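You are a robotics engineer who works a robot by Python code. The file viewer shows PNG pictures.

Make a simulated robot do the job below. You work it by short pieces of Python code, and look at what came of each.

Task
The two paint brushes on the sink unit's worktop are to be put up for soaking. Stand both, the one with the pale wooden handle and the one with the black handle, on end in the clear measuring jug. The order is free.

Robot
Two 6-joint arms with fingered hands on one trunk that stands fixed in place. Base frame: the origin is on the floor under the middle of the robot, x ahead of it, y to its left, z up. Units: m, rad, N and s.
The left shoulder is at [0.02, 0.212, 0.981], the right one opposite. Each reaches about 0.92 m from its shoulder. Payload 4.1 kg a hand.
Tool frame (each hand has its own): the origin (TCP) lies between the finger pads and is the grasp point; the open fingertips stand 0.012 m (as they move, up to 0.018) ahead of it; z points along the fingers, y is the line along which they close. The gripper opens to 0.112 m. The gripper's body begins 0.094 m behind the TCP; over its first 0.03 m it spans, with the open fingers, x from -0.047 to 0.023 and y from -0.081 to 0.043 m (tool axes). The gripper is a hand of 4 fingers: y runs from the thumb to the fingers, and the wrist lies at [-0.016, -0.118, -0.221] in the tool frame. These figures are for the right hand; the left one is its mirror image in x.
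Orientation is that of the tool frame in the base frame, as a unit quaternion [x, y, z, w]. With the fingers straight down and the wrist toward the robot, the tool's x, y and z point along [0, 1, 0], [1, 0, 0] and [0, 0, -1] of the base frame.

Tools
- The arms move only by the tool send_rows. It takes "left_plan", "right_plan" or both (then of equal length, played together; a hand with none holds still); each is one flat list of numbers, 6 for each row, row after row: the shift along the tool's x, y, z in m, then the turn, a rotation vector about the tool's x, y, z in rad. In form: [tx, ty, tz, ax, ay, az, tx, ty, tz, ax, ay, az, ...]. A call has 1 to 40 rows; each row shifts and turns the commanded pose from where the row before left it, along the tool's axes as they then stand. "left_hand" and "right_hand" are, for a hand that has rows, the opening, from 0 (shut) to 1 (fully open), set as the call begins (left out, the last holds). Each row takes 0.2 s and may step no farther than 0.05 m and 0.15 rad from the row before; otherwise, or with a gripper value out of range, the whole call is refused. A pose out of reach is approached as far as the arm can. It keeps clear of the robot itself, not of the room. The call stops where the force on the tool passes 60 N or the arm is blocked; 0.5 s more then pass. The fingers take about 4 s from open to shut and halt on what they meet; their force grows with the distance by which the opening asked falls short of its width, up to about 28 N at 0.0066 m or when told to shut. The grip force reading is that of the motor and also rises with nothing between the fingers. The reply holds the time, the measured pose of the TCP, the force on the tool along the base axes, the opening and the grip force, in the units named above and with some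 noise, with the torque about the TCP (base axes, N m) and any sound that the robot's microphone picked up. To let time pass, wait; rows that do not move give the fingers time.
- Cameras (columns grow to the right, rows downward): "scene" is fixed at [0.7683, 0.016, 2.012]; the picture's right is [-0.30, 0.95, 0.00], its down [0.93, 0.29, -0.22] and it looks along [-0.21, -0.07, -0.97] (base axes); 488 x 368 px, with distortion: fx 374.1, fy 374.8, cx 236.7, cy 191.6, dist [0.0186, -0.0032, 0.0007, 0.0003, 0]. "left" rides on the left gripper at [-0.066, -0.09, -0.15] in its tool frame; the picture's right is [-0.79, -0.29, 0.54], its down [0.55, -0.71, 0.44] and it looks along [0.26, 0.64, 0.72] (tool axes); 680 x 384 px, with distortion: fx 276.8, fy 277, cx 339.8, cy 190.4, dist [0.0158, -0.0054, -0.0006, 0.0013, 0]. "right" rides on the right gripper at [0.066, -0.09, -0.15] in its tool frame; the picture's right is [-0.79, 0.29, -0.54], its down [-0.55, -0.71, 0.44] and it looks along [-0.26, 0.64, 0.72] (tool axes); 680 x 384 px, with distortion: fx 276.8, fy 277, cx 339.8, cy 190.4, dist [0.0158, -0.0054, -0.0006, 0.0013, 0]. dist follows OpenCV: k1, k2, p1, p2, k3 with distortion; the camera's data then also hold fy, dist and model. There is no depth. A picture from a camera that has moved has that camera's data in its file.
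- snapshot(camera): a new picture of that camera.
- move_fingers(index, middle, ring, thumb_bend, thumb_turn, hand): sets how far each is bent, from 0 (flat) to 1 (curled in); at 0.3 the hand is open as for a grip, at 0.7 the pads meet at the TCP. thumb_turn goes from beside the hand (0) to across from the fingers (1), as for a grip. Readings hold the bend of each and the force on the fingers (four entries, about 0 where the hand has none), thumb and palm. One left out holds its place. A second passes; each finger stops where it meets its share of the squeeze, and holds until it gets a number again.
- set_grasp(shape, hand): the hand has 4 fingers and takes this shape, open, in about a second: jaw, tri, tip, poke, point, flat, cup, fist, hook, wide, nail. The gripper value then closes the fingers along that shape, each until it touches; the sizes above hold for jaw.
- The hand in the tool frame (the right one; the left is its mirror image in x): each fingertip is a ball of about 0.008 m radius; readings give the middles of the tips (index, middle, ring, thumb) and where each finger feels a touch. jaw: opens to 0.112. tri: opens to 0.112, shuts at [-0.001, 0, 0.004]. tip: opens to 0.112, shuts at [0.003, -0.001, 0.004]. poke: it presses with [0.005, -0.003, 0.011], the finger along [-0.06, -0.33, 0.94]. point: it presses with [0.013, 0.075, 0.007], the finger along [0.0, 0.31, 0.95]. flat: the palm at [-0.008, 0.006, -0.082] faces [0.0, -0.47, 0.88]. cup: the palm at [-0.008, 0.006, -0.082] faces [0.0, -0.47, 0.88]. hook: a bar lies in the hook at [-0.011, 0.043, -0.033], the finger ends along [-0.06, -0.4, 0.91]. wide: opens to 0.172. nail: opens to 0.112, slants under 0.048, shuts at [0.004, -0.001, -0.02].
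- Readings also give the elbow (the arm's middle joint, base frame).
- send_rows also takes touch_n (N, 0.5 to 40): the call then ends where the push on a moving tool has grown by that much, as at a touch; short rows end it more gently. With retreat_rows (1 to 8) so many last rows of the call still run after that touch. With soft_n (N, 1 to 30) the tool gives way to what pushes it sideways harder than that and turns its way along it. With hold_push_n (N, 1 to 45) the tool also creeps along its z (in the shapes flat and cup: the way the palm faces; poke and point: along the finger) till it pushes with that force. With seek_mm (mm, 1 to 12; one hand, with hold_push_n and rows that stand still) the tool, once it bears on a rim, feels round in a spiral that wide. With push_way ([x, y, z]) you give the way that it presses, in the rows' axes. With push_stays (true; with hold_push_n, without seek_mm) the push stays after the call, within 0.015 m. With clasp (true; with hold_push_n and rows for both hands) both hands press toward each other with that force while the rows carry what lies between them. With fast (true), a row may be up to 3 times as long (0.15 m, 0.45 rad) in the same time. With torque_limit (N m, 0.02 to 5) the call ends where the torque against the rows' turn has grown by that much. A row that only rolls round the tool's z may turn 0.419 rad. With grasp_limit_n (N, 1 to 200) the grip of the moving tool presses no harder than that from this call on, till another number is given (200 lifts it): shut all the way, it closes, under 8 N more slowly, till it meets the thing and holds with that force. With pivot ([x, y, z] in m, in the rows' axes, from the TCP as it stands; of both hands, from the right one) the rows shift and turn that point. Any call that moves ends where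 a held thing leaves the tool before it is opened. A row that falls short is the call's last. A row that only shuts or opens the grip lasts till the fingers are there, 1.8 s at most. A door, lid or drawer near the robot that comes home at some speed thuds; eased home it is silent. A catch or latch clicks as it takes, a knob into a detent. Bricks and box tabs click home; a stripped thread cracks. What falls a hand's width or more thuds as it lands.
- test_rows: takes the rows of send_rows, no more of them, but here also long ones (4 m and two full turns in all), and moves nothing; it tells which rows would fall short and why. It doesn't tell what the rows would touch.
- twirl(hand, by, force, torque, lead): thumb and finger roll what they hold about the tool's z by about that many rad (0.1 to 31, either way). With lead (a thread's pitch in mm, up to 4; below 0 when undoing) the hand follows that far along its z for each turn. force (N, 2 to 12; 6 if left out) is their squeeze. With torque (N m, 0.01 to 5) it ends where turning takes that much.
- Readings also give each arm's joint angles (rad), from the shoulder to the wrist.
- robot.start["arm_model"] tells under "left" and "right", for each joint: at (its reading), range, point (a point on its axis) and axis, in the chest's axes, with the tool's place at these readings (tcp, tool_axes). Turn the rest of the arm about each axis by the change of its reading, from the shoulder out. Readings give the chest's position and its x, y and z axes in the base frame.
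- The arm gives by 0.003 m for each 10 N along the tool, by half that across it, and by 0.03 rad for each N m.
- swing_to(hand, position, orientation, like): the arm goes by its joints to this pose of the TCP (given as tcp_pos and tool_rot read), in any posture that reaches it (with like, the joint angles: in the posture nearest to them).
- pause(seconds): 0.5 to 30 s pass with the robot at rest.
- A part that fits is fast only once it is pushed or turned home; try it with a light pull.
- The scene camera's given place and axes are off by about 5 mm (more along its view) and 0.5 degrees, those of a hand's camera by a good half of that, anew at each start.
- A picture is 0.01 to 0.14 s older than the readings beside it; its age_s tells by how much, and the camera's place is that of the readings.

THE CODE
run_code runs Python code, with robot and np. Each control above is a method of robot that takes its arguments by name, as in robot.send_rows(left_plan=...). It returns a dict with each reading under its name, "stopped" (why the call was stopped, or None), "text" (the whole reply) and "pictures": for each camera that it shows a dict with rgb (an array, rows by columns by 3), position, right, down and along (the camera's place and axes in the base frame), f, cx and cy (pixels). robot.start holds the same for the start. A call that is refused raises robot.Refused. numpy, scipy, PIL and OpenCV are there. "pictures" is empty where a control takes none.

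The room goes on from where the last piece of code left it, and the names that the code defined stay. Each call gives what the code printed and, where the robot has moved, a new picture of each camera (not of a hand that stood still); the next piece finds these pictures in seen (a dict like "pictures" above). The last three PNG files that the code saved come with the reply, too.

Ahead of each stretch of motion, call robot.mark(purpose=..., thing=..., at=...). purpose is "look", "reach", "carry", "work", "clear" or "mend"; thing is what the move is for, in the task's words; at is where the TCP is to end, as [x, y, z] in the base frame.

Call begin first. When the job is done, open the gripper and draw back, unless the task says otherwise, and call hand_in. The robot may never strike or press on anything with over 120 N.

Request:
begin()

```text
The code runs in /workdir/runs/start0.
t: 0.0
left_tcp_pos: [0.311, 0.0813, 1.2613]
left_tool_rot: [0.74, 0.672, 0.0, 0.0]
left_contact_force: [-0.3, 0.2, 0.6]
left_torque: [0.05, 0.01, 0.04]
left_grip_width: 0.1117
left_gripper_force: 0.1
left_shape: jaw
left_bend: [0.3, 0.3, 0.3, 0.3, 0.97]
left_finger forces: [0.0, 0.1, 0.0, 0.0, 0.1, 0.0]
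left_fingertips: [[-0.0116, 0.0625, 0.0032], [0.0108, 0.0647, 0.004], [0.0347, 0.0647, -0.001], [-0.0001, -0.064, 0.0018]]
left_joint angles: [-1.145, -0.007, 0.0, 1.623, -0.691, 1.489, 0.976]
left_elbow: [0.0344, 0.3089, 1.3426]
right_tcp_pos: [0.3338, -0.2051, 1.3022]
right_tool_rot: [0.742, 0.671, 0.0, 0.0]
right_contact_force: [-0.7, -0.6, -0.3]
right_torque: [-0.01, -0.01, 0.03]
right_grip_width: 0.1117
right_gripper_force: 0.1
right_shape: jaw
right_bend: [0.3, 0.3, 0.3, 0.3, 0.97]
right_finger forces: [0.1, 0.0, 0.0, 0.0, 0.0, 0.0]
right_fingertips: [[0.012, 0.063, 0.0041], [-0.0106, 0.0643, 0.0033], [-0.0333, 0.0639, 0.0], [0.0002, -0.0636, 0.0023]]
right_joint angles: [-0.937, -0.073, 0.0, 1.436, -0.747, 1.635, 0.81]
right_elbow: [0.0268, -0.3341, 1.3354]
chest position: [0.0, 0.0002, 0.9809]
chest axes: [[1.0, 0.0, 0.0], [0.0, 1.0, 0.0], [0.0, 0.0, 1.0]]
at 0 s; pictures: scene, right, left
```

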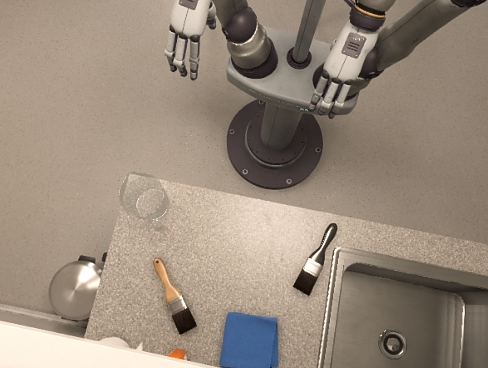

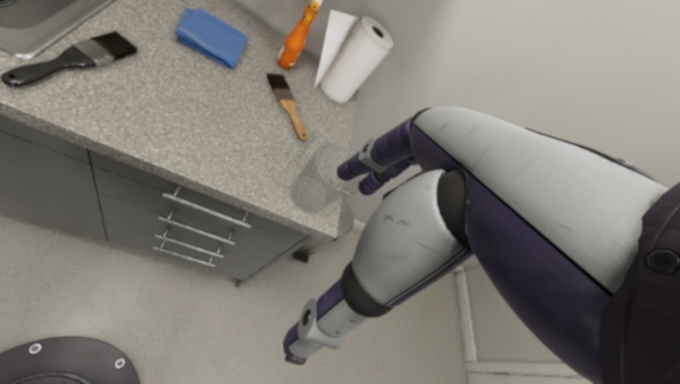

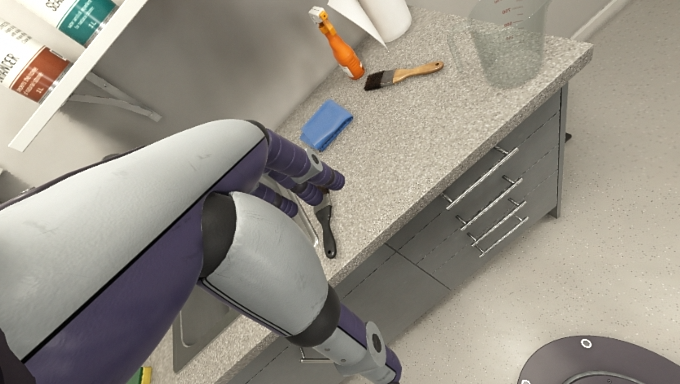

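```python
import cv2, os, json
from PIL import Image
S=robot.start
print(S.keys())
for k,v in S['pictures'].items():
    print(k,{a:(b if a!='rgb' else b.shape) for a,b in v.items()})
print(S['arm_model'])
def up(img,box,s,name):
    x0,y0,x1,y1=box
    im=Image.fromarray(np.asarray(img).astype(np.uint8)).crop(box).resize(((x1-x0)*s,(y1-y0)*s),Image.BICUBIC)
    im.save(name)
up(S['pictures']['scene']['rgb'],(80,150,380,368),5,'a.png')
up(S['pictures']['right']['rgb'],(0,0,420,260),4,'b.png')
up(S['pictures']['left']['rgb'],(280,0,620,280),4,'c.png')
print(os.listdir('.'))
```

```text
dict_keys(['stopped', 'text', 't', 'left_tcp_pos', 'left_tool_rot', 'left_contact_force', 'left_torque', 'left_grip_width', 'left_gripper_force', 'left_shape', 'left_bend', 'left_finger forces', 'left_fingertips', 'left_joint angles', 'left_elbow', 'right_tcp_pos', 'right_tool_rot', 'right_contact_force', 'right_torque', 'right_grip_width', 'right_gripper_force', 'right_shape', 'right_bend', 'right_finger forces', 'right_fingertips', 'right_joint angles', 'right_elbow', 'chest position', 'chest axes', 'pictures', 'arm_model'])
scene {'position': array([0.7683, 0.016 , 2.012 ]), 'right': array([-0.2994,  0.9541,  0.    ]), 'down': array([ 0.9299,  0.2918, -0.2241]), 'along': array([-0.2138, -0.0671, -0.9746]), 'f': 374.1, 'cx': 236.7, 'cy': 191.6, 'fy': 374.8, 'dist': array([ 0.0186, -0.0032,  0.0007,  0.0003,  0.    ]), 'model': 'radial', 'age_s': 0.107, 'rgb': (368, 488, 3)}
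right {'position': array([ 0.2525, -0.1308,  1.4516]), 'right': array([ 0.2071, -0.8161,  0.5395]), 'down': array([-0.7603, -0.4813, -0.4362]), 'along': array([ 0.6156, -0.3199, -0.7202]), 'f': 276.8, 'cx': 339.8, 'cy': 190.4, 'fy': 277.0, 'dist': array([ 0.0158, -0.0054, -0.0006,  0.0013,  0.    ]), 'model': 'radial', 'age_s': 0.112, 'rgb': (384, 680, 3)}
left {'position': array([0.2153, 0.024 , 1.4105]), 'right': array([-0.3636, -0.7599, -0.5388]), 'down': array([-0.6529,  0.6205, -0.4345]), 'along': array([ 0.6645,  0.1938, -0.7218]), 'f': 276.8, 'cx': 339.8, 'cy': 190.4, 'fy': 277.0, 'dist': array([ 0.0158, -0.0054, -0.0006,  0.0013,  0.    ]), 'model': 'radial', 'age_s': 0.105, 'rgb': (384, 680, 3)}
{'left': {'at': [-1.14546, -0.00785, 0.0, 1.62263, -0.6915, 1.48842, 0.97546], 'range': [[-2.25147, 2.25147], [-1.46608, 2.05949], [0.0, 0.0], [0.03491, 2.56563], [-2.86234, 2.86234], [-2.00713, 2.00713], [-3.00197, 3.00197]], 'point': [[0.02, 0.1566, -0.1514], [0.02, 0.2119, 0.0], [0.0196, 0.251, 0.1046], [0.0338, 0.3111, 0.3604], [0.0715, 0.244, 0.4193], [0.1948, 0.1087, 0.5021], [0.2368, 0.1046, 0.4462]], 'axis': [[0.0, 0.3429, 0.9394], [0.9109, 0.3876, -0.1415], [0.0, 0.0, 0.0], [0.9109, 0.3876, -0.1415], [-0.4123, 0.8699, -0.2706], [0.7132, 0.493, 0.4983], [-0.5989, 0.0592, 0.7987]], 'slides': [False, False, False, False, False, False, False], 'tcp': [0.3108, 0.0807, 0.2807], 'tool_axes': [[0.0984, 0.9951, 0.0001], [0.9952, -0.0984, 0.0], [0.0, 0.0001, -1.0]]}, 'right': {'at': [-0.93637, -0.07383, 0.0, 1.43553, -0.74683, 1.63468, 0.80983], 'range': [[-2.25147, 2.25147], [-1.46608, 2.05949], [0.0, 0.0], [0.03491, 2.56563], [-2.86234, 2.86234], [-2.00713, 2.00713], [-3.00197, 3.00197]], 'point': [[0.02, -0.1566, -0.1514], [0.02, -0.2119, 0.0], [0.0151, -0.2563, 0.1023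], [0.0252, -0.3335, 0.3536], [0.0728, -0.2913, 0.4267], [0.2153, -0.21, 0.5428], [0.2572, -0.2142, 0.487]], 'axis': [[0.0, 0.3429, -0.9394], [-0.8055, 0.5567, 0.2032], [0.0, 0.0, 0.0], [-0.8055, 0.5567, 0.2032], [0.5798, 0.669, 0.4651], [-0.5075, 0.7431, -0.4362], [0.5991, -0.0595, -0.7984]], 'slides': [False, False, False, False, False, False, False], 'tcp': [0.3346, -0.2053, 0.3215], 'tool_axes': [[0.0985, 0.9951, -0.0003], [0.9952, -0.0985, 0.0003], [0.0003, -0.0003, -1.0]]}}
['now.json', '.link', '.new', 'a.png', '.mark', 'c.png', '.shown', 'printed.txt', 'pics', 'b.png']
at 0 s; pictures: a.png, b.png, c.png
```

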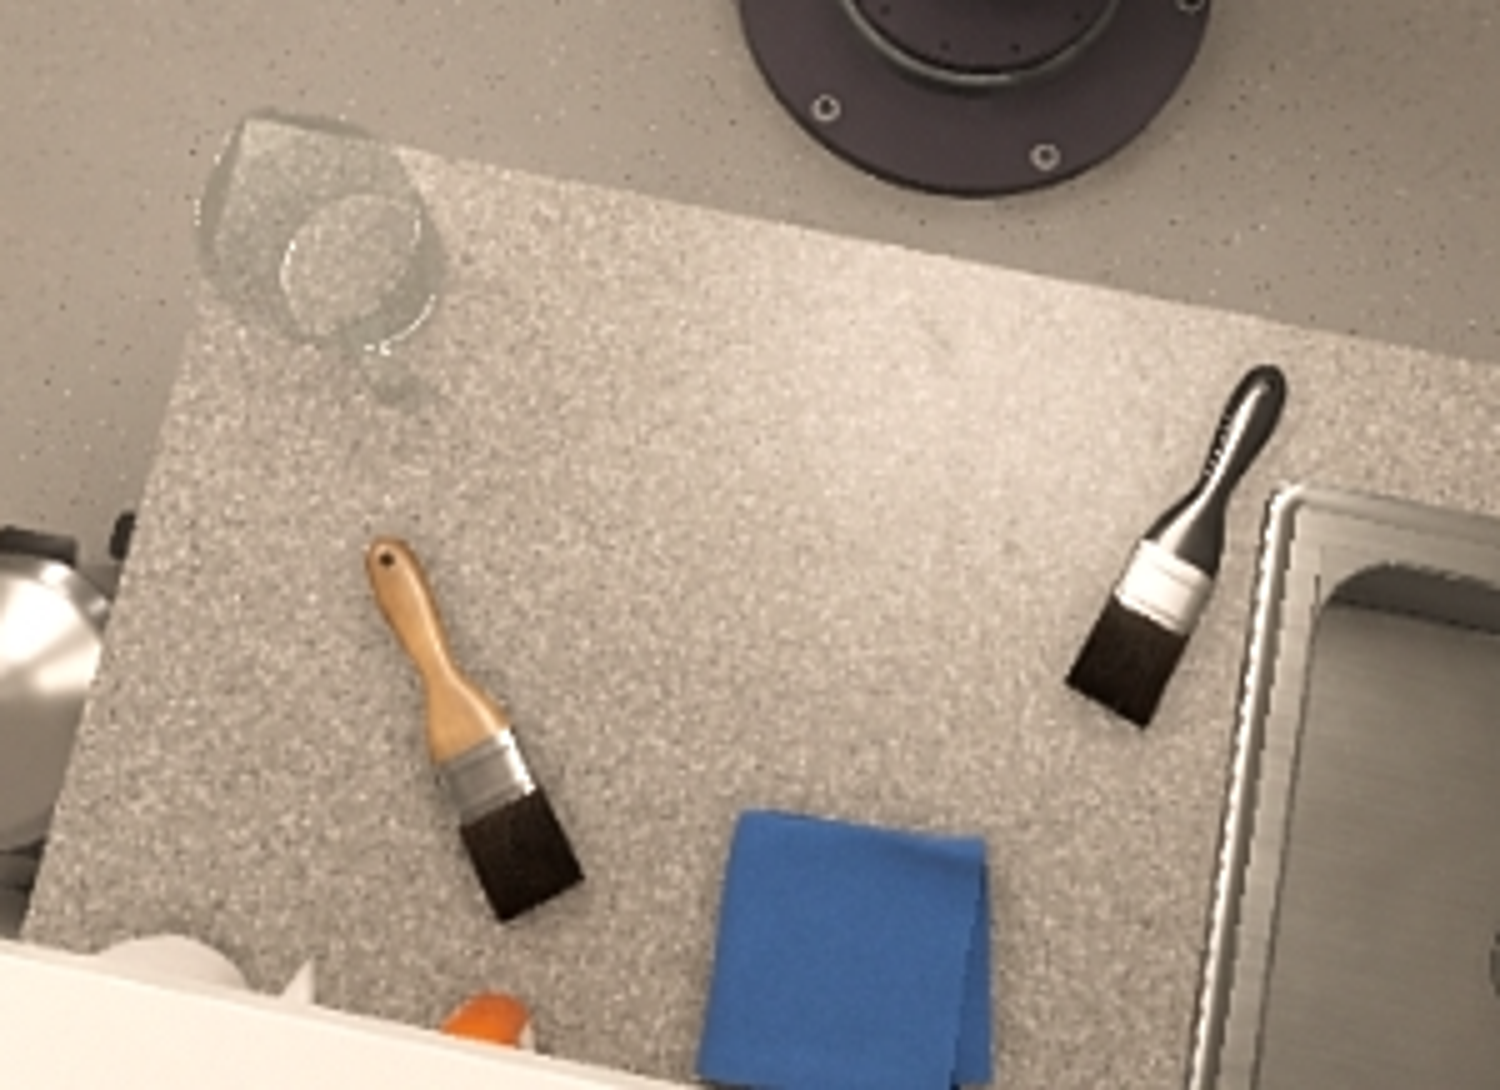

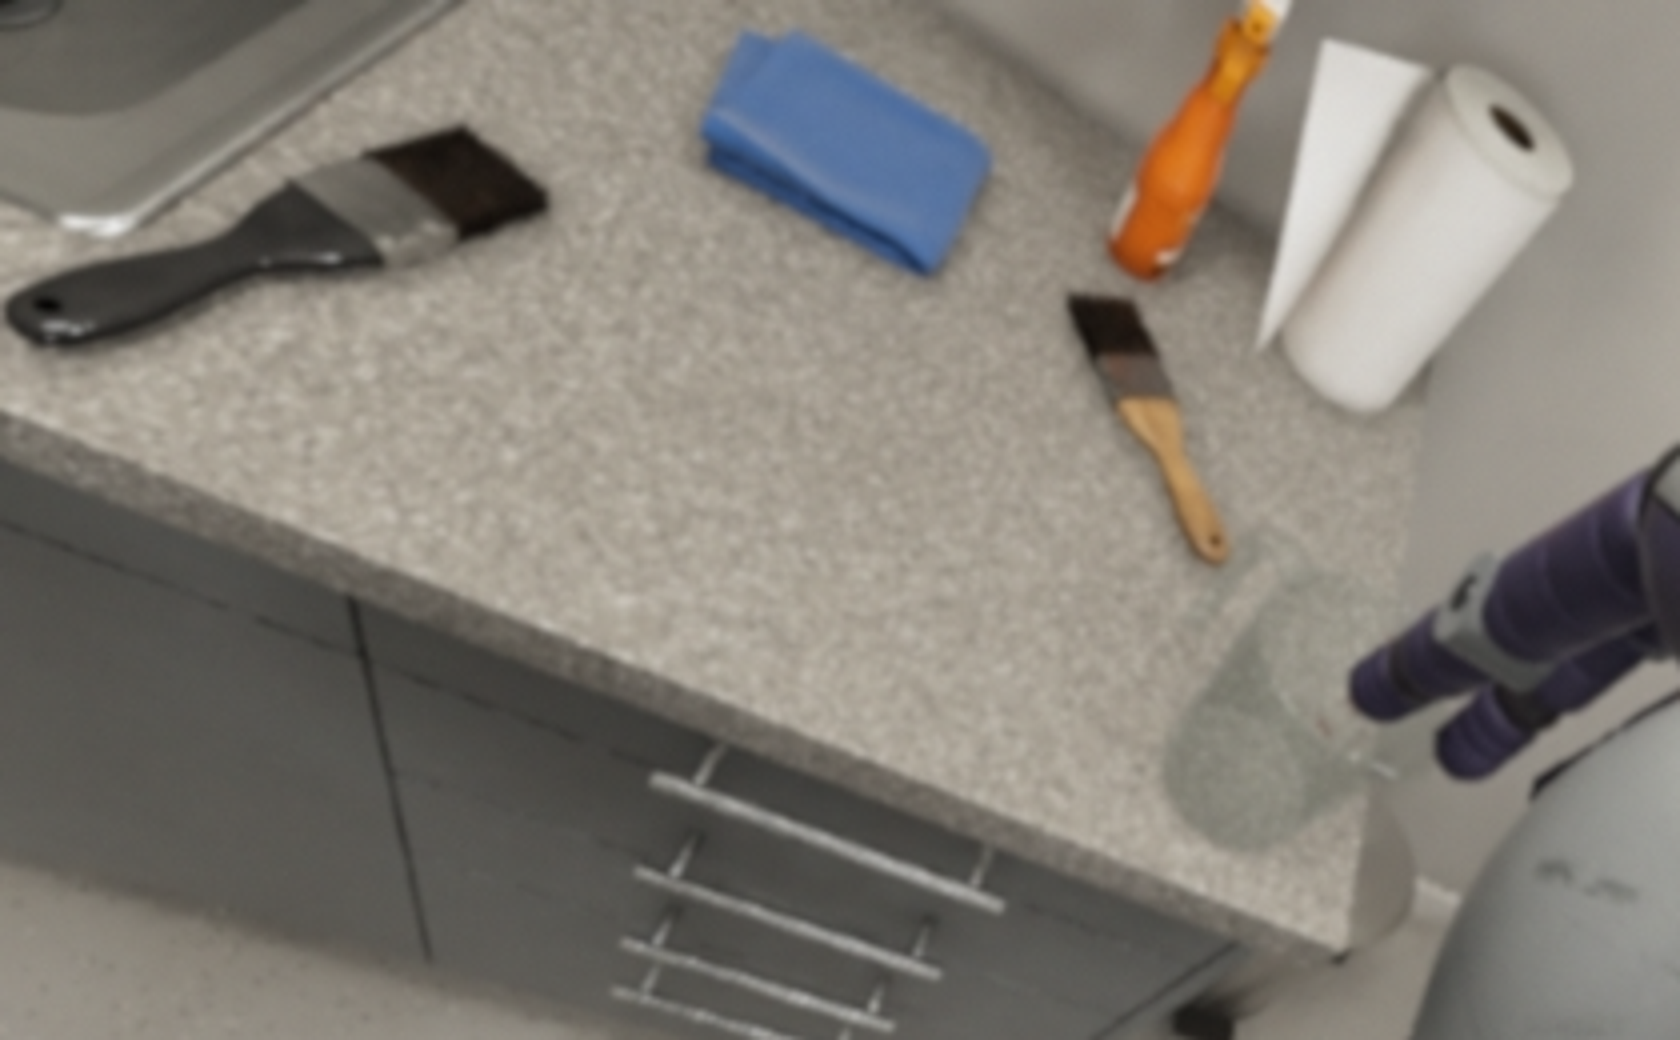

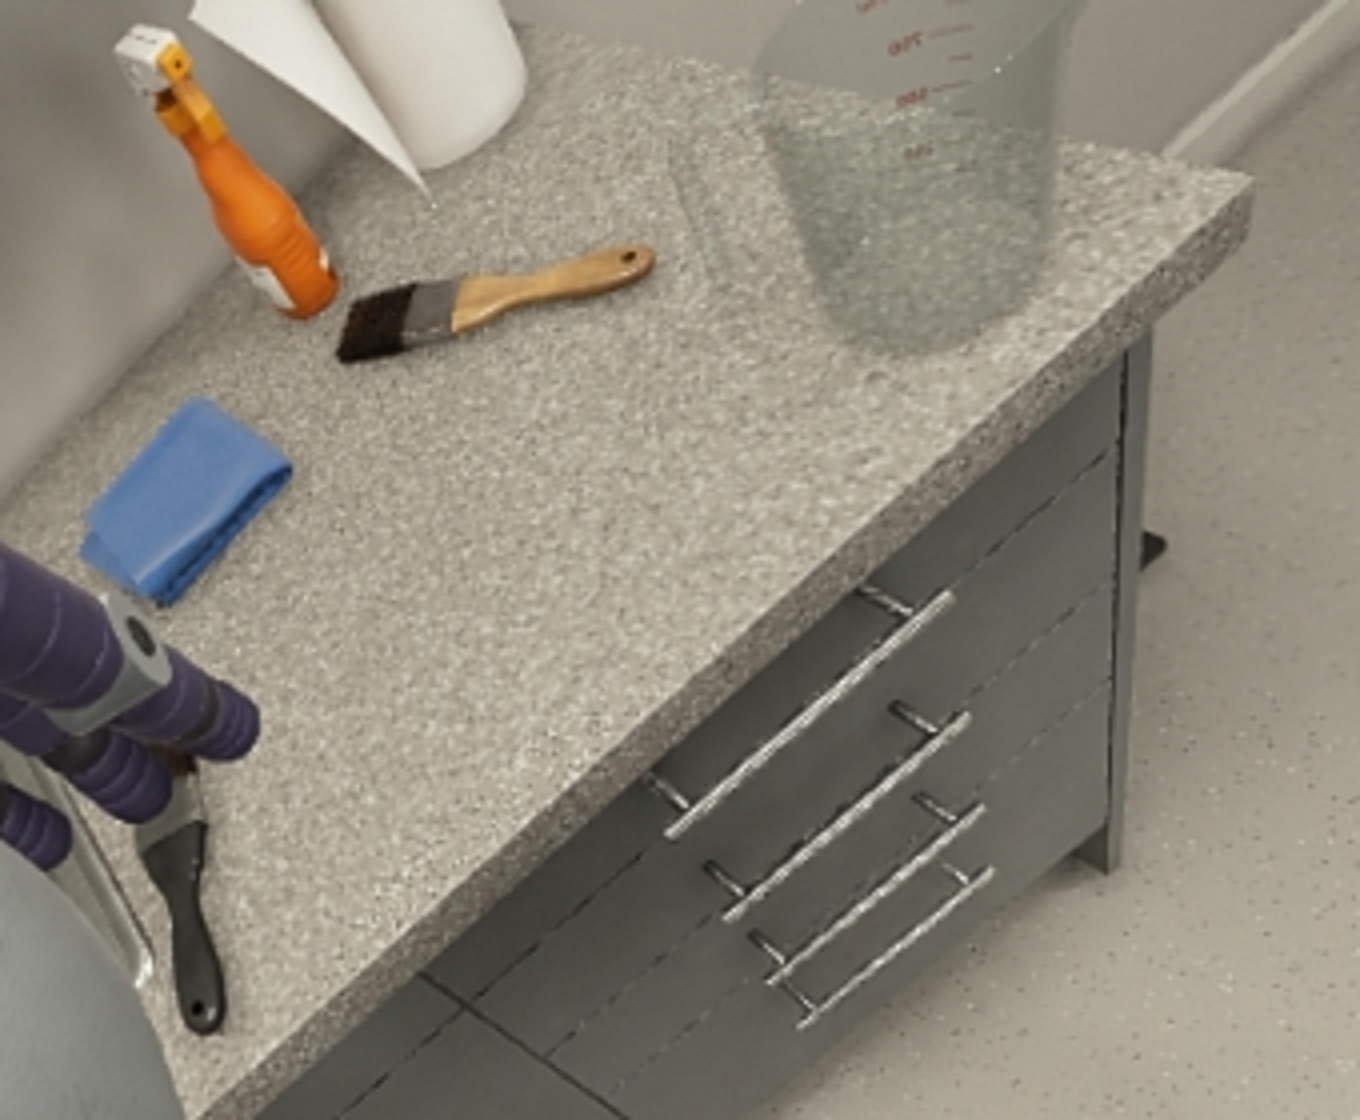

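```python
from scipy.spatial.transform import Rotation as Rot
np.set_printoptions(precision=4,suppress=True,linewidth=150)
def K(c): return np.array([[c['f'],0,c['cx']],[0,c['fy'],c['cy']],[0,0,1.]])
def Rc(c): return np.array([c['right'],c['down'],c['along']])
def ray(c,uv):
    p=cv2.undistortPoints(np.array([[uv]],float),K(c),np.array(c['dist']))[0,0]
    d=Rc(c).T@np.array([p[0],p[1],1]); return np.array(c['position']),d/np.linalg.norm(d)
def proj(c,P):
    P=np.atleast_2d(P).astype(float); q=(P-c['position'])@Rc(c).T
    return cv2.projectPoints(q,np.zeros(3),np.zeros(3),K(c),np.array(c['dist']))[0][:,0]
def onz(c,uv,z):
    o,d=ray(c,uv); return o+d*(z-o[2])/d[2]
def tri(obs):
    A=np.zeros((3,3));b=np.zeros(3)
    for c,uv in obs:
        o,d=ray(c,uv);M=np.eye(3)-np.outer(d,d);A+=M;b+=M@o
    P=np.linalg.solve(A,b)
    return P,[np.round(proj(c,P)[0]-uv,1) for c,uv in obs]
sc,rc,lc=[S['pictures'][k] for k in ('scene','right','left')]
A=lambda x,y:(sc,np.array([80+(x+.5)/5-.5,150+(y+.5)/5-.5]))
B=lambda x,y:(rc,np.array([(x+.5)/4-.5,(y+.5)/4-.5]))
C=lambda x,y:(lc,np.array([280+(x+.5)/4-.5,(y+.5)/4-.5]))
F={'woodhole':[A(386,559),B(1214,541),C(629,258)],
'blackhole':[A(1266,381),B(46,304),C(198,1009)],
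'corner':[A(247,119),B(1347,952),C(1252,177)],
'wood tipL':[A(584,877),B(1068,296),C(337,358)],
'wood tipR':[A(503,921),B(1130,297),C(354,303)],
'black tipR':[A(1066,682),B(548,198)],
'black tipL':[A(1144,728),B(463,127)],
'cloth':[A(742,812),B(932,270),C(291,466)],
}
for k,v in F.items(): print(k,*tri(v))
```

```text
woodhole [ 0.793  -0.2162  0.9266] [array([-0.4, -0. ]), array([-1.4,  2.6]), array([-2.4, -2. ])]
blackhole [0.5452 0.2395 0.9308] [array([0.5, 0.4]), array([-4.8,  3.5]), array([-0.8, -3.6])]
corner [ 0.5704 -0.3929  0.9099] [array([-0.7, -0.3]), array([-1.7,  2.7]), array([-3.9, -2.1])]
wood tipL [ 0.922  -0.0545  0.9247] [array([-0.9,  0. ]), array([-2. ,  2.3]), array([-1.8, -1.9])]
wood tipR [ 0.9558 -0.0892  0.9281] [array([-0.9, -0.1]), array([-1.8,  2.6]), array([-2.2, -1.9])]
black tipR [0.7428 0.1703 0.9354] [array([-0.5,  0.1]), array([-0.8, -0.3])]
black tipL [0.7536 0.218  0.9357] [array([-0.5,  0.1]), array([-0.8, -0.3])]
cloth [0.8641 0.0186 0.9243] [array([-0.7,  0.2]), array([-2.5,  2.7]), array([-1.8, -2.4])]
at 0 s; pictures: none, as the robot has not moved
```

```python
def avg(cam,n=8):
    ims=[]
    for i in range(n):
        r=robot.snapshot(camera=cam); c=r['pictures'][cam]; ims.append(c['rgb'].astype(float))
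    c=dict(c); c['rgb']=np.mean(ims,0); return c
sc0,rc0,lc0=avg('scene',10),avg('right',6),avg('left',6)
for c in (sc0,rc0,lc0): print({a:b for a,b in c.items() if a!='rgb'})
def upc(img,box,s,name,lo=None,hi=None,pts=None,lines=None,grid=10):
    x0,y0,x1,y1=box
    a=np.asarray(img,float)[y0:y1,x0:x1]
    if lo is not None: a=(a-lo)/(hi-lo)*255
    a=cv2.resize(a,None,fx=s,fy=s,interpolation=cv2.INTER_CUBIC).clip(0,255).astype(np.uint8).copy()
    T=lambda p:(int(round((p[0]-x0+.5)*s-.5)),int(round((p[1]-y0+.5)*s-.5)))
    if grid:
        for x in range((x0//grid+1)*grid,x1,grid):
            cv2.line(a,T((x,y0)),(T((x,y0))[0],14),(255,255,0),1);cv2.putText(a,str(x),(T((x,y0))[0]-12,28),0,.4,(255,255,0),1)
        for y in range((y0//grid+1)*grid,y1,grid):
            cv2.line(a,(0,T((x0,y))[1]),(14,T((x0,y))[1]),(255,255,0),1);cv2.putText(a,str(y),(16,T((x0,y))[1]+4),0,.4,(255,255,0),1)
    if pts is not None:
        for p in pts: cv2.circle(a,T(p),2,(255,0,0),-1)
    if lines is not None:
        for L in lines: cv2.polylines(a,[np.array([T(p) for p in L])],False,(0,0,255),1)
    Image.fromarray(a).save(name)
upc(sc0['rgb'],(105,160,190,245),12,'a.png',90,230)
upc(rc0['rgb'],(270,115,380,245),9,'b.png',80,200)
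upc(lc0['rgb'],(430,0,610,110),8,'c.png',80,220)
```

```text
{'position': array([0.7683, 0.016 , 2.012 ]), 'right': array([-0.2994,  0.9541,  0.    ]), 'down': array([ 0.9299,  0.2918, -0.2241]), 'along': array([-0.2138, -0.0671, -0.9746]), 'f': 374.1, 'cx': 236.7, 'cy': 191.6, 'fy': 374.8, 'dist': array([ 0.0186, -0.0032,  0.0007,  0.0003,  0.    ]), 'model': 'radial', 'age_s': 0.107}
{'position': array([ 0.2525, -0.1308,  1.4516]), 'right': array([ 0.2071, -0.8161,  0.5395]), 'down': array([-0.7603, -0.4813, -0.4362]), 'along': array([ 0.6156, -0.3199, -0.7202]), 'f': 276.8, 'cx': 339.8, 'cy': 190.4, 'fy': 277.0, 'dist': array([ 0.0158, -0.0054, -0.0006,  0.0013,  0.    ]), 'model': 'radial', 'age_s': 0.112}
{'position': array([0.2153, 0.024 , 1.4105]), 'right': array([-0.3636, -0.7599, -0.5388]), 'down': array([-0.6529,  0.6205, -0.4345]), 'along': array([ 0.6645,  0.1938, -0.7218]), 'f': 276.8, 'cx': 339.8, 'cy': 190.4, 'fy': 277.0, 'dist': array([ 0.0158, -0.0054, -0.0006,  0.0013,  0.    ]), 'model': 'radial', 'age_s': 0.105}
at 0 s; pictures: a.png, b.png, c.png
```

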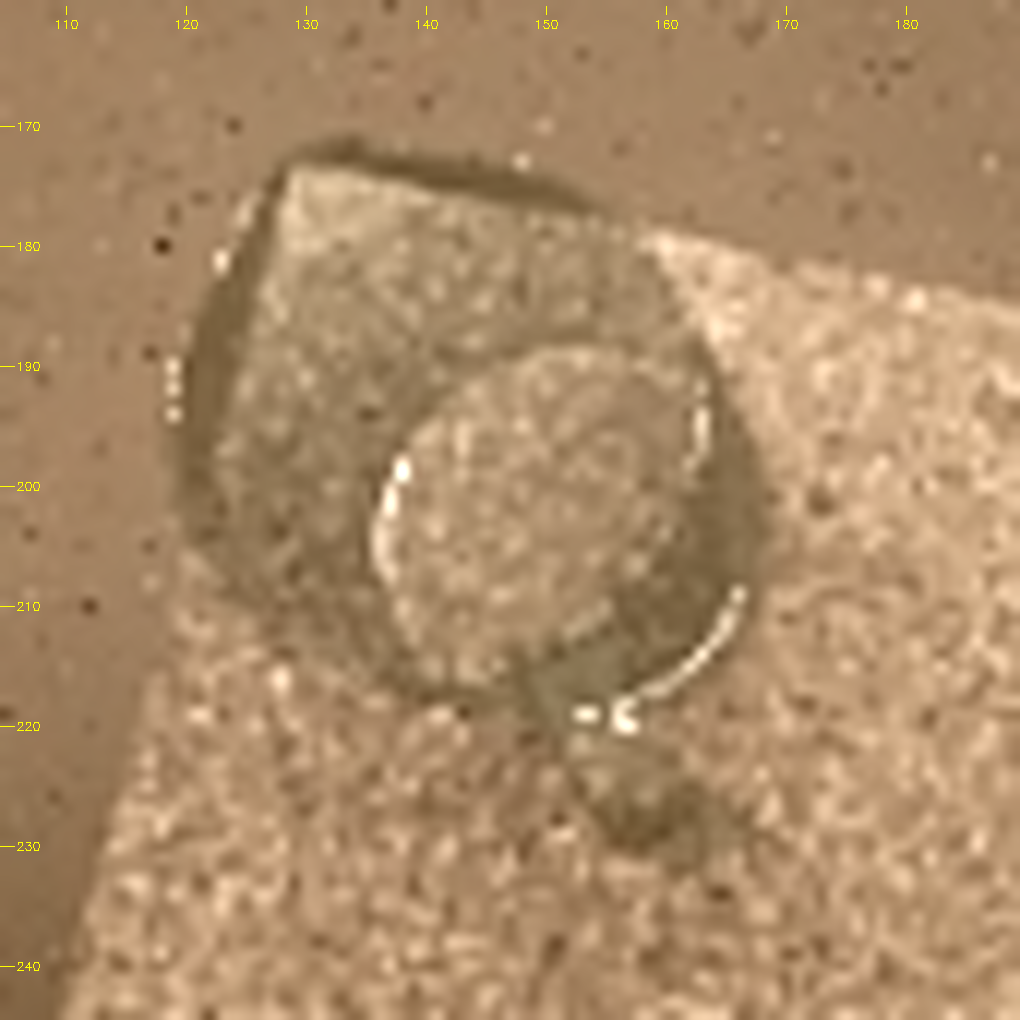

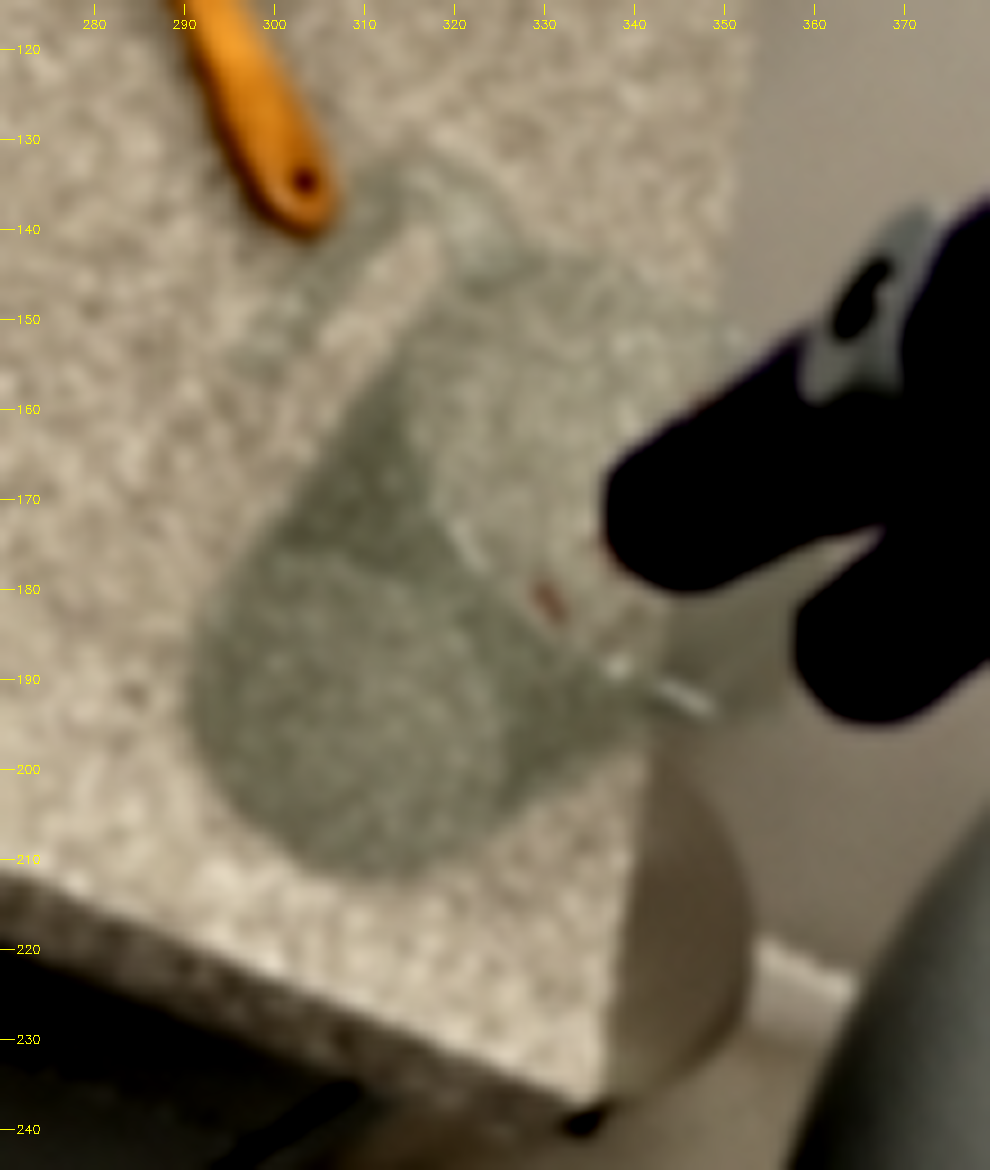

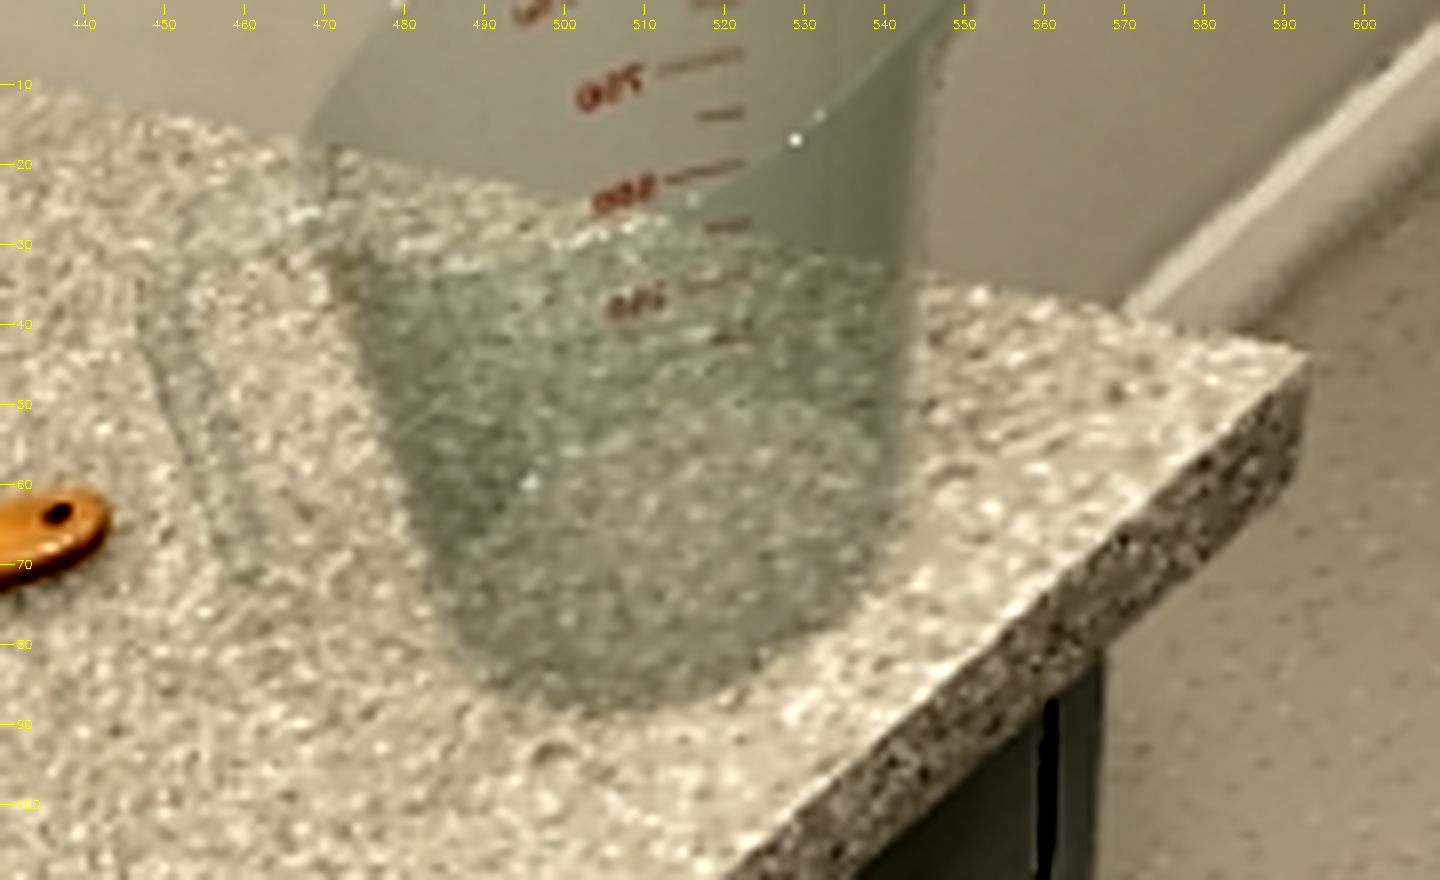

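```python
def ortho(c,z,xr=(0.42,1.12),yr=(-0.45,0.45),res=0.001):
    xs=np.arange(xr[0],xr[1],res);ys=np.arange(yr[0],yr[1],res)
    X,Y=np.meshgrid(xs,ys,indexing='ij')
    P=np.stack([X,Y,np.full_like(X,z)],-1).reshape(-1,3)
    q=(P-c['position'])@Rc(c).T
    x=q[:,0]/q[:,2];y=q[:,1]/q[:,2];r2=x*x+y*y;k1,k2,p1,p2,k3=c['dist']
    f=1+k1*r2+k2*r2*r2
    u=c['f']*(x*f+2*p1*x*y+p2*(r2+2*x*x))+c['cx'];v=c['fy']*(y*f+p1*(r2+2*y*y)+2*p2*x*y)+c['cy']
    bad=(q[:,2]<=0)|(r2>4);u[bad]=-10
    return cv2.remap(c['rgb'].astype(np.float32),u.reshape(X.shape).astype(np.float32),v.reshape(X.shape).astype(np.float32),cv2.INTER_CUBIC)
Os=[ortho(c,0.915) for c in (sc0,rc0,lc0)]
Image.fromarray(np.vstack([np.hstack(Os[:2]),np.hstack([Os[2],np.mean(Os,0)])]).clip(0,255).astype(np.uint8)).save('a.png')
upc(sc0['rgb'],(150,0,400,200),6,'b.png')
```

```text
at 0 s; pictures: a.png, b.png
```

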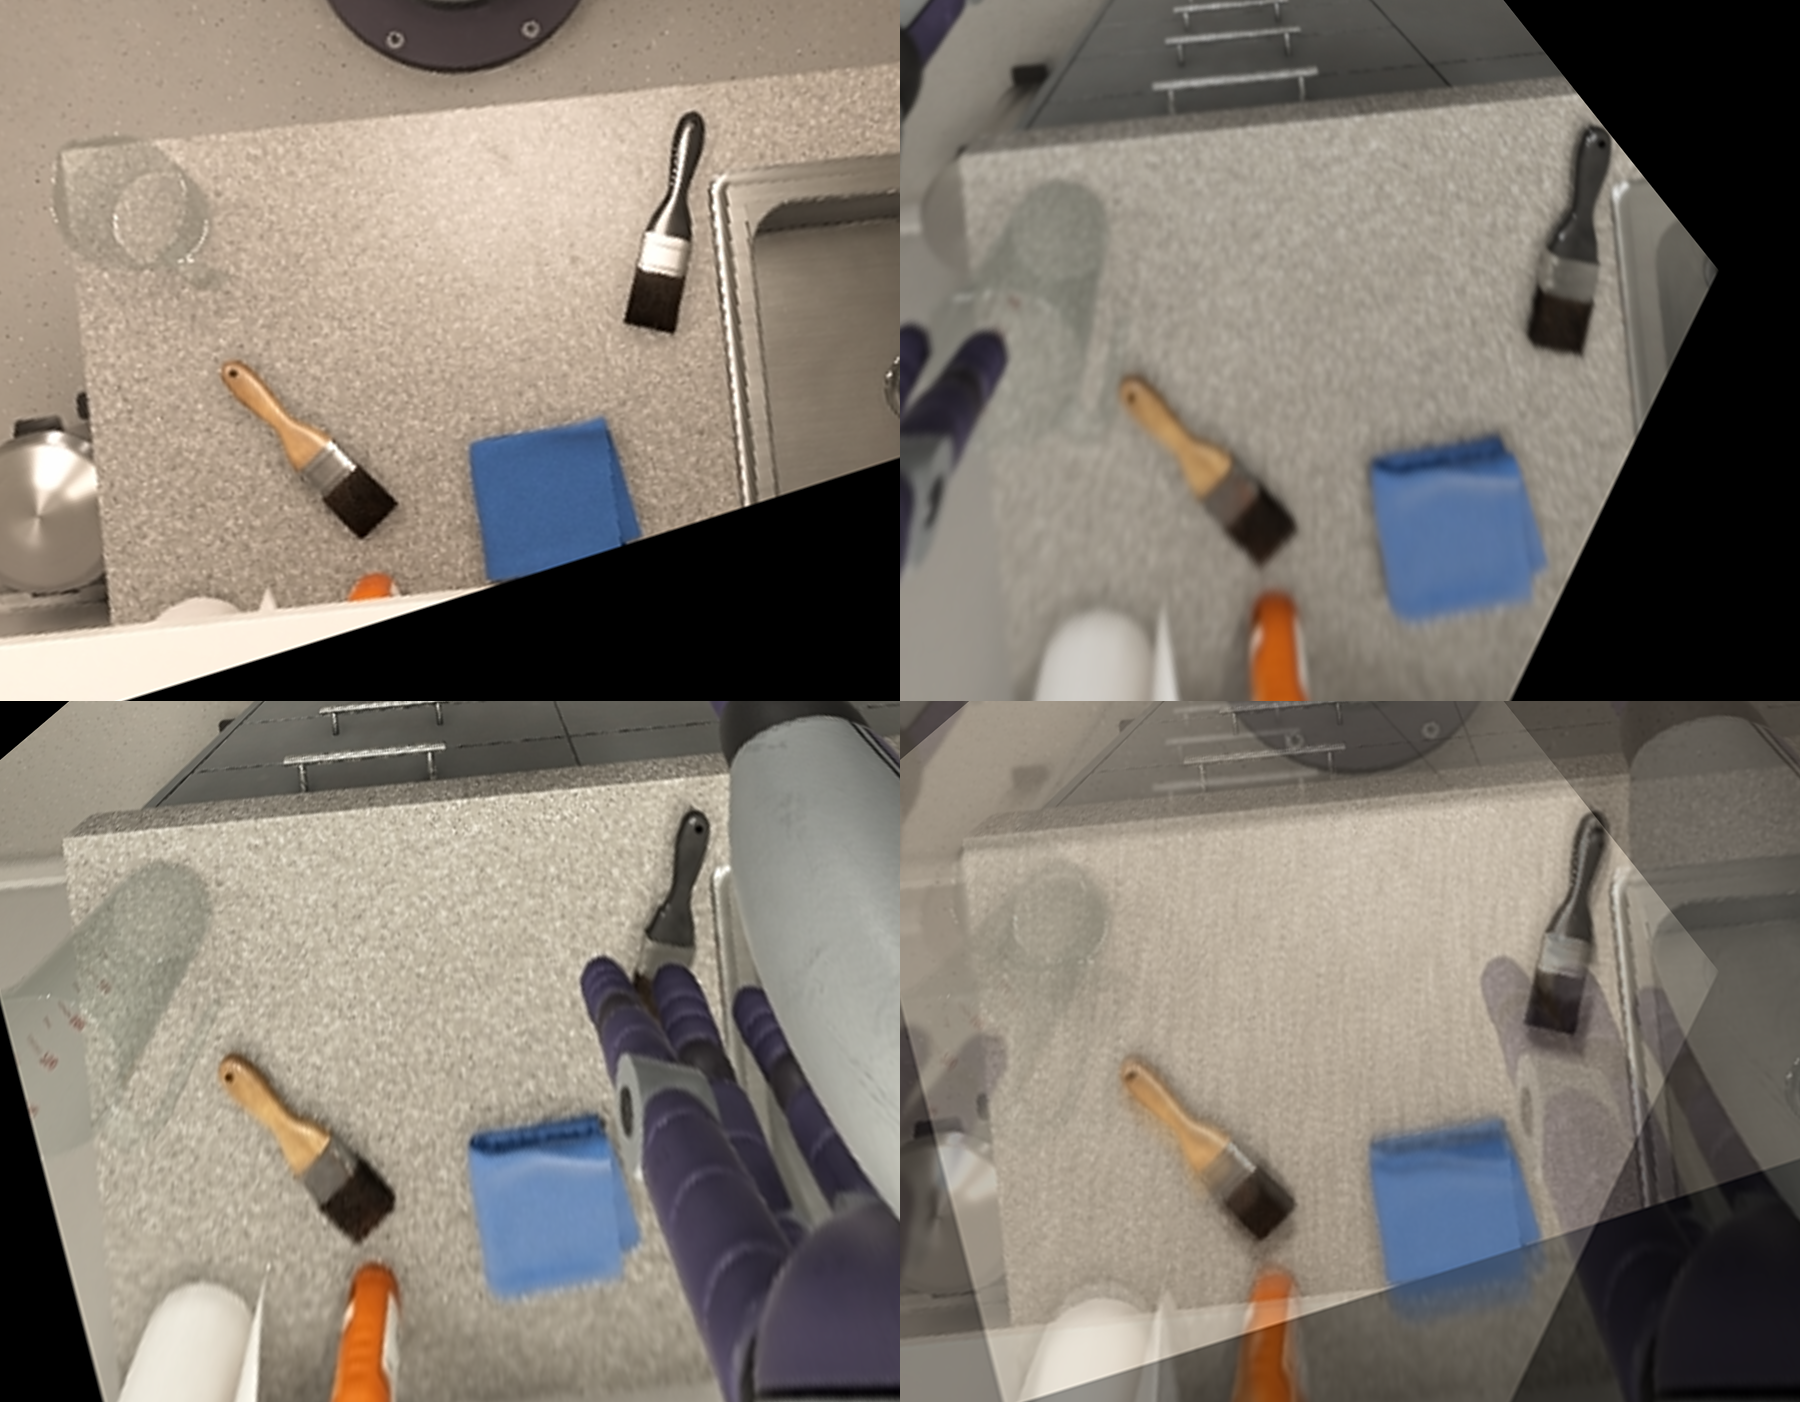

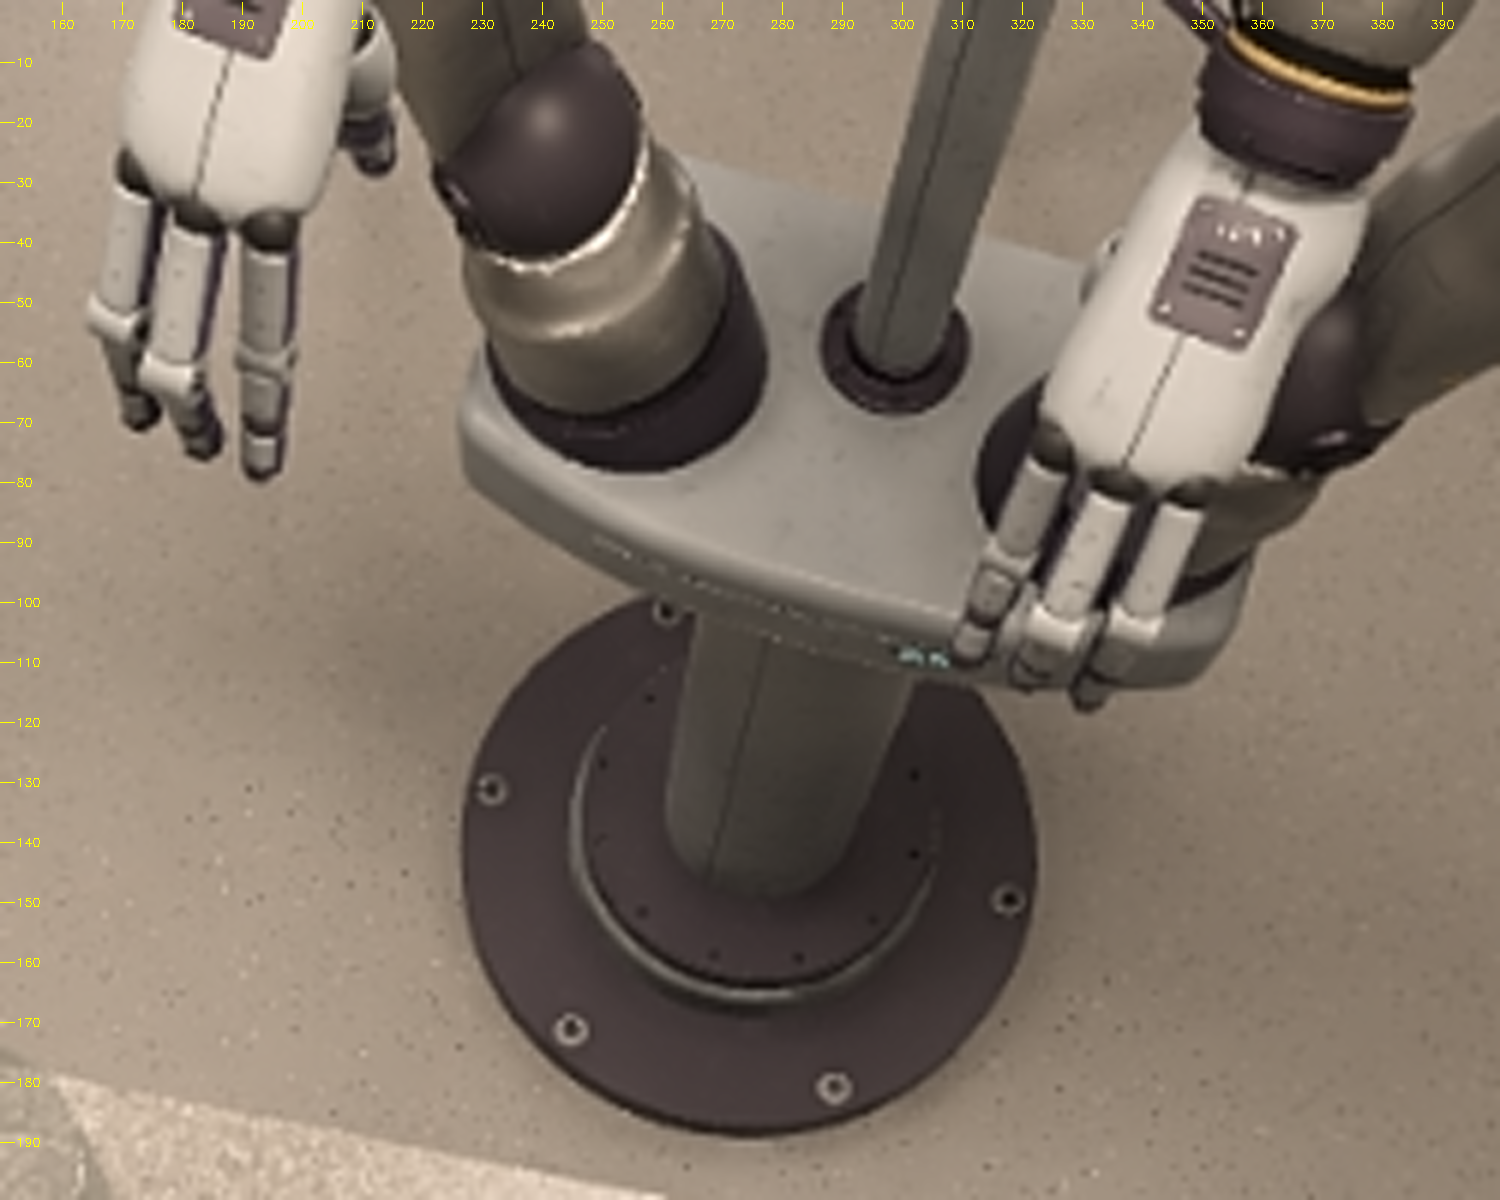

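```python
from scipy.optimize import least_squares
def hp(O,s1=1.5,s2=6):
    g=O.mean(-1).astype(np.float32); return cv2.GaussianBlur(g,(0,0),s1)-cv2.GaussianBlur(g,(0,0),s2)
def valid(O):
    g=cv2.GaussianBlur(O,(0,0),3); m=g.mean(-1); sat=(g.max(-1)-g.min(-1))/(m+1)
    return (m>120)&(sat<0.28)
def match(ca,cb,z,step=30,h=24,srch=22,thr=0.5,xr=(0.42,1.12),yr=(-0.45,0.45)):
    Oa,Ob=ortho(ca,z,xr,yr),ortho(cb,z,xr,yr);a,b=hp(Oa),hp(Ob);va,vb=valid(Oa),valid(Ob);out=[]
    for i in range(h+srch,a.shape[0]-h-srch,step):
        for j in range(h+srch,a.shape[1]-h-srch,step):
            x=xr[0]+i*.001;y=yr[0]+j*.001
            if x<0.57-0.105*(y+0.39)+0.03 or y<-0.39+0.105*(x-0.57)+0.03 or y>0.25: continue
            if va[i-h:i+h,j-h:j+h].mean()<0.995 or vb[i-h:i+h,j-h:j+h].mean()<0.98: continue
            r=cv2.matchTemplate(b[i-h-srch:i+h+srch,j-h-srch:j+h+srch],a[i-h:i+h,j-h:j+h],cv2.TM_CCOEFF_NORMED)
            k=np.unravel_index(r.argmax(),r.shape)
            if r[k]<thr or min(k)==0 or max(k)==2*srch: continue
            di=.5*(r[k[0]-1,k[1]]-r[k[0]+1,k[1]])/(r[k[0]-1,k[1]]-2*r[k]+r[k[0]+1,k[1]])
            dj=.5*(r[k[0],k[1]-1]-r[k[0],k[1]+1])/(r[k[0],k[1]-1]-2*r[k]+r[k[0],k[1]+1])
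            d=np.array([k[0]+di-srch,k[1]+dj-srch,0])*.001
            P=np.array([x,y,z]); out.append((proj(ca,P)[0],proj(cb,P+d)[0],r[k],P,d))
    return out
Msr=match(sc0,rc0,0.915,thr=0.45);Msl=match(sc0,lc0,0.915,thr=0.45);Mrl=match(rc0,lc0,0.915,srch=28,thr=0.45)
for M in (Msr,Msl,Mrl):
    print(len(M))
    for m in M[::max(1,len(M)//8)]: print(round(float(m[2]),2),m[3],m[4])
upc(rc0['rgb'],(0,320,160,384),8,'a.png');upc(lc0['rgb'],(510,320,670,384),8,'b.png')
```

```text
167
0.83 [0.556 0.046 0.915] [0.008 0.    0.   ]
0.92 [0.586 0.166 0.915] [0.0094 0.0007 0.    ]
0.88 [ 0.646 -0.134  0.915] [ 0.0084 -0.0014  0.    ]
0.85 [0.676 0.016 0.915] [ 0.0093 -0.0005  0.    ]
0.79 [ 0.736 -0.194  0.915] [ 0.0093 -0.0019  0.    ]
0.86 [0.766 0.076 0.915] [ 0.0109 -0.0001  0.    ]
0.82 [0.826 0.016 0.915] [ 0.0116 -0.0009  0.    ]
0.67 [ 0.916 -0.284  0.915] [ 0.0112 -0.0035  0.    ]
0.76 [ 1.006 -0.224  0.915] [ 0.0127 -0.0031  0.    ]
169
0.72 [0.556 0.046 0.915] [-0.0099  0.0014  0.    ]
0.69 [0.586 0.196 0.915] [-0.0077  0.0039  0.    ]
0.93 [ 0.646 -0.194  0.915] [-0.0115  0.0009  0.    ]
0.92 [ 0.676 -0.044  0.915] [-0.0105  0.0005  0.    ]
0.66 [0.706 0.106 0.915] [-0.0095  0.      0.    ]
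0.92 [ 0.766 -0.074  0.915] [-0.0115  0.0001  0.    ]
0.89 [ 0.826 -0.074  0.915] [-0.0122 -0.0003  0.    ]
0.86 [ 0.946 -0.284  0.915] [-0.0154 -0.0002  0.    ]
0.53 [ 1.066 -0.254  0.915] [ 0.0156 -0.0001  0.    ]
144
0.93 [ 0.562 -0.008  0.915] [-0.0179  0.0019  0.    ]
0.92 [0.592 0.022 0.915] [-0.0181  0.0015  0.    ]
0.93 [0.622 0.022 0.915] [-0.0186  0.0014  0.    ]
0.92 [0.652 0.052 0.915] [-0.0191  0.0011  0.    ]
0.85 [ 0.712 -0.188  0.915] [-0.0207  0.0023  0.    ]
0.9 [0.742 0.022 0.915] [-0.0207  0.0008  0.    ]
0.88 [ 0.802 -0.068  0.915] [-0.0221  0.0013  0.    ]
0.74 [ 0.922 -0.308  0.915] [-0.0261  0.0038  0.    ]
at 0 s; pictures: a.png, b.png
```

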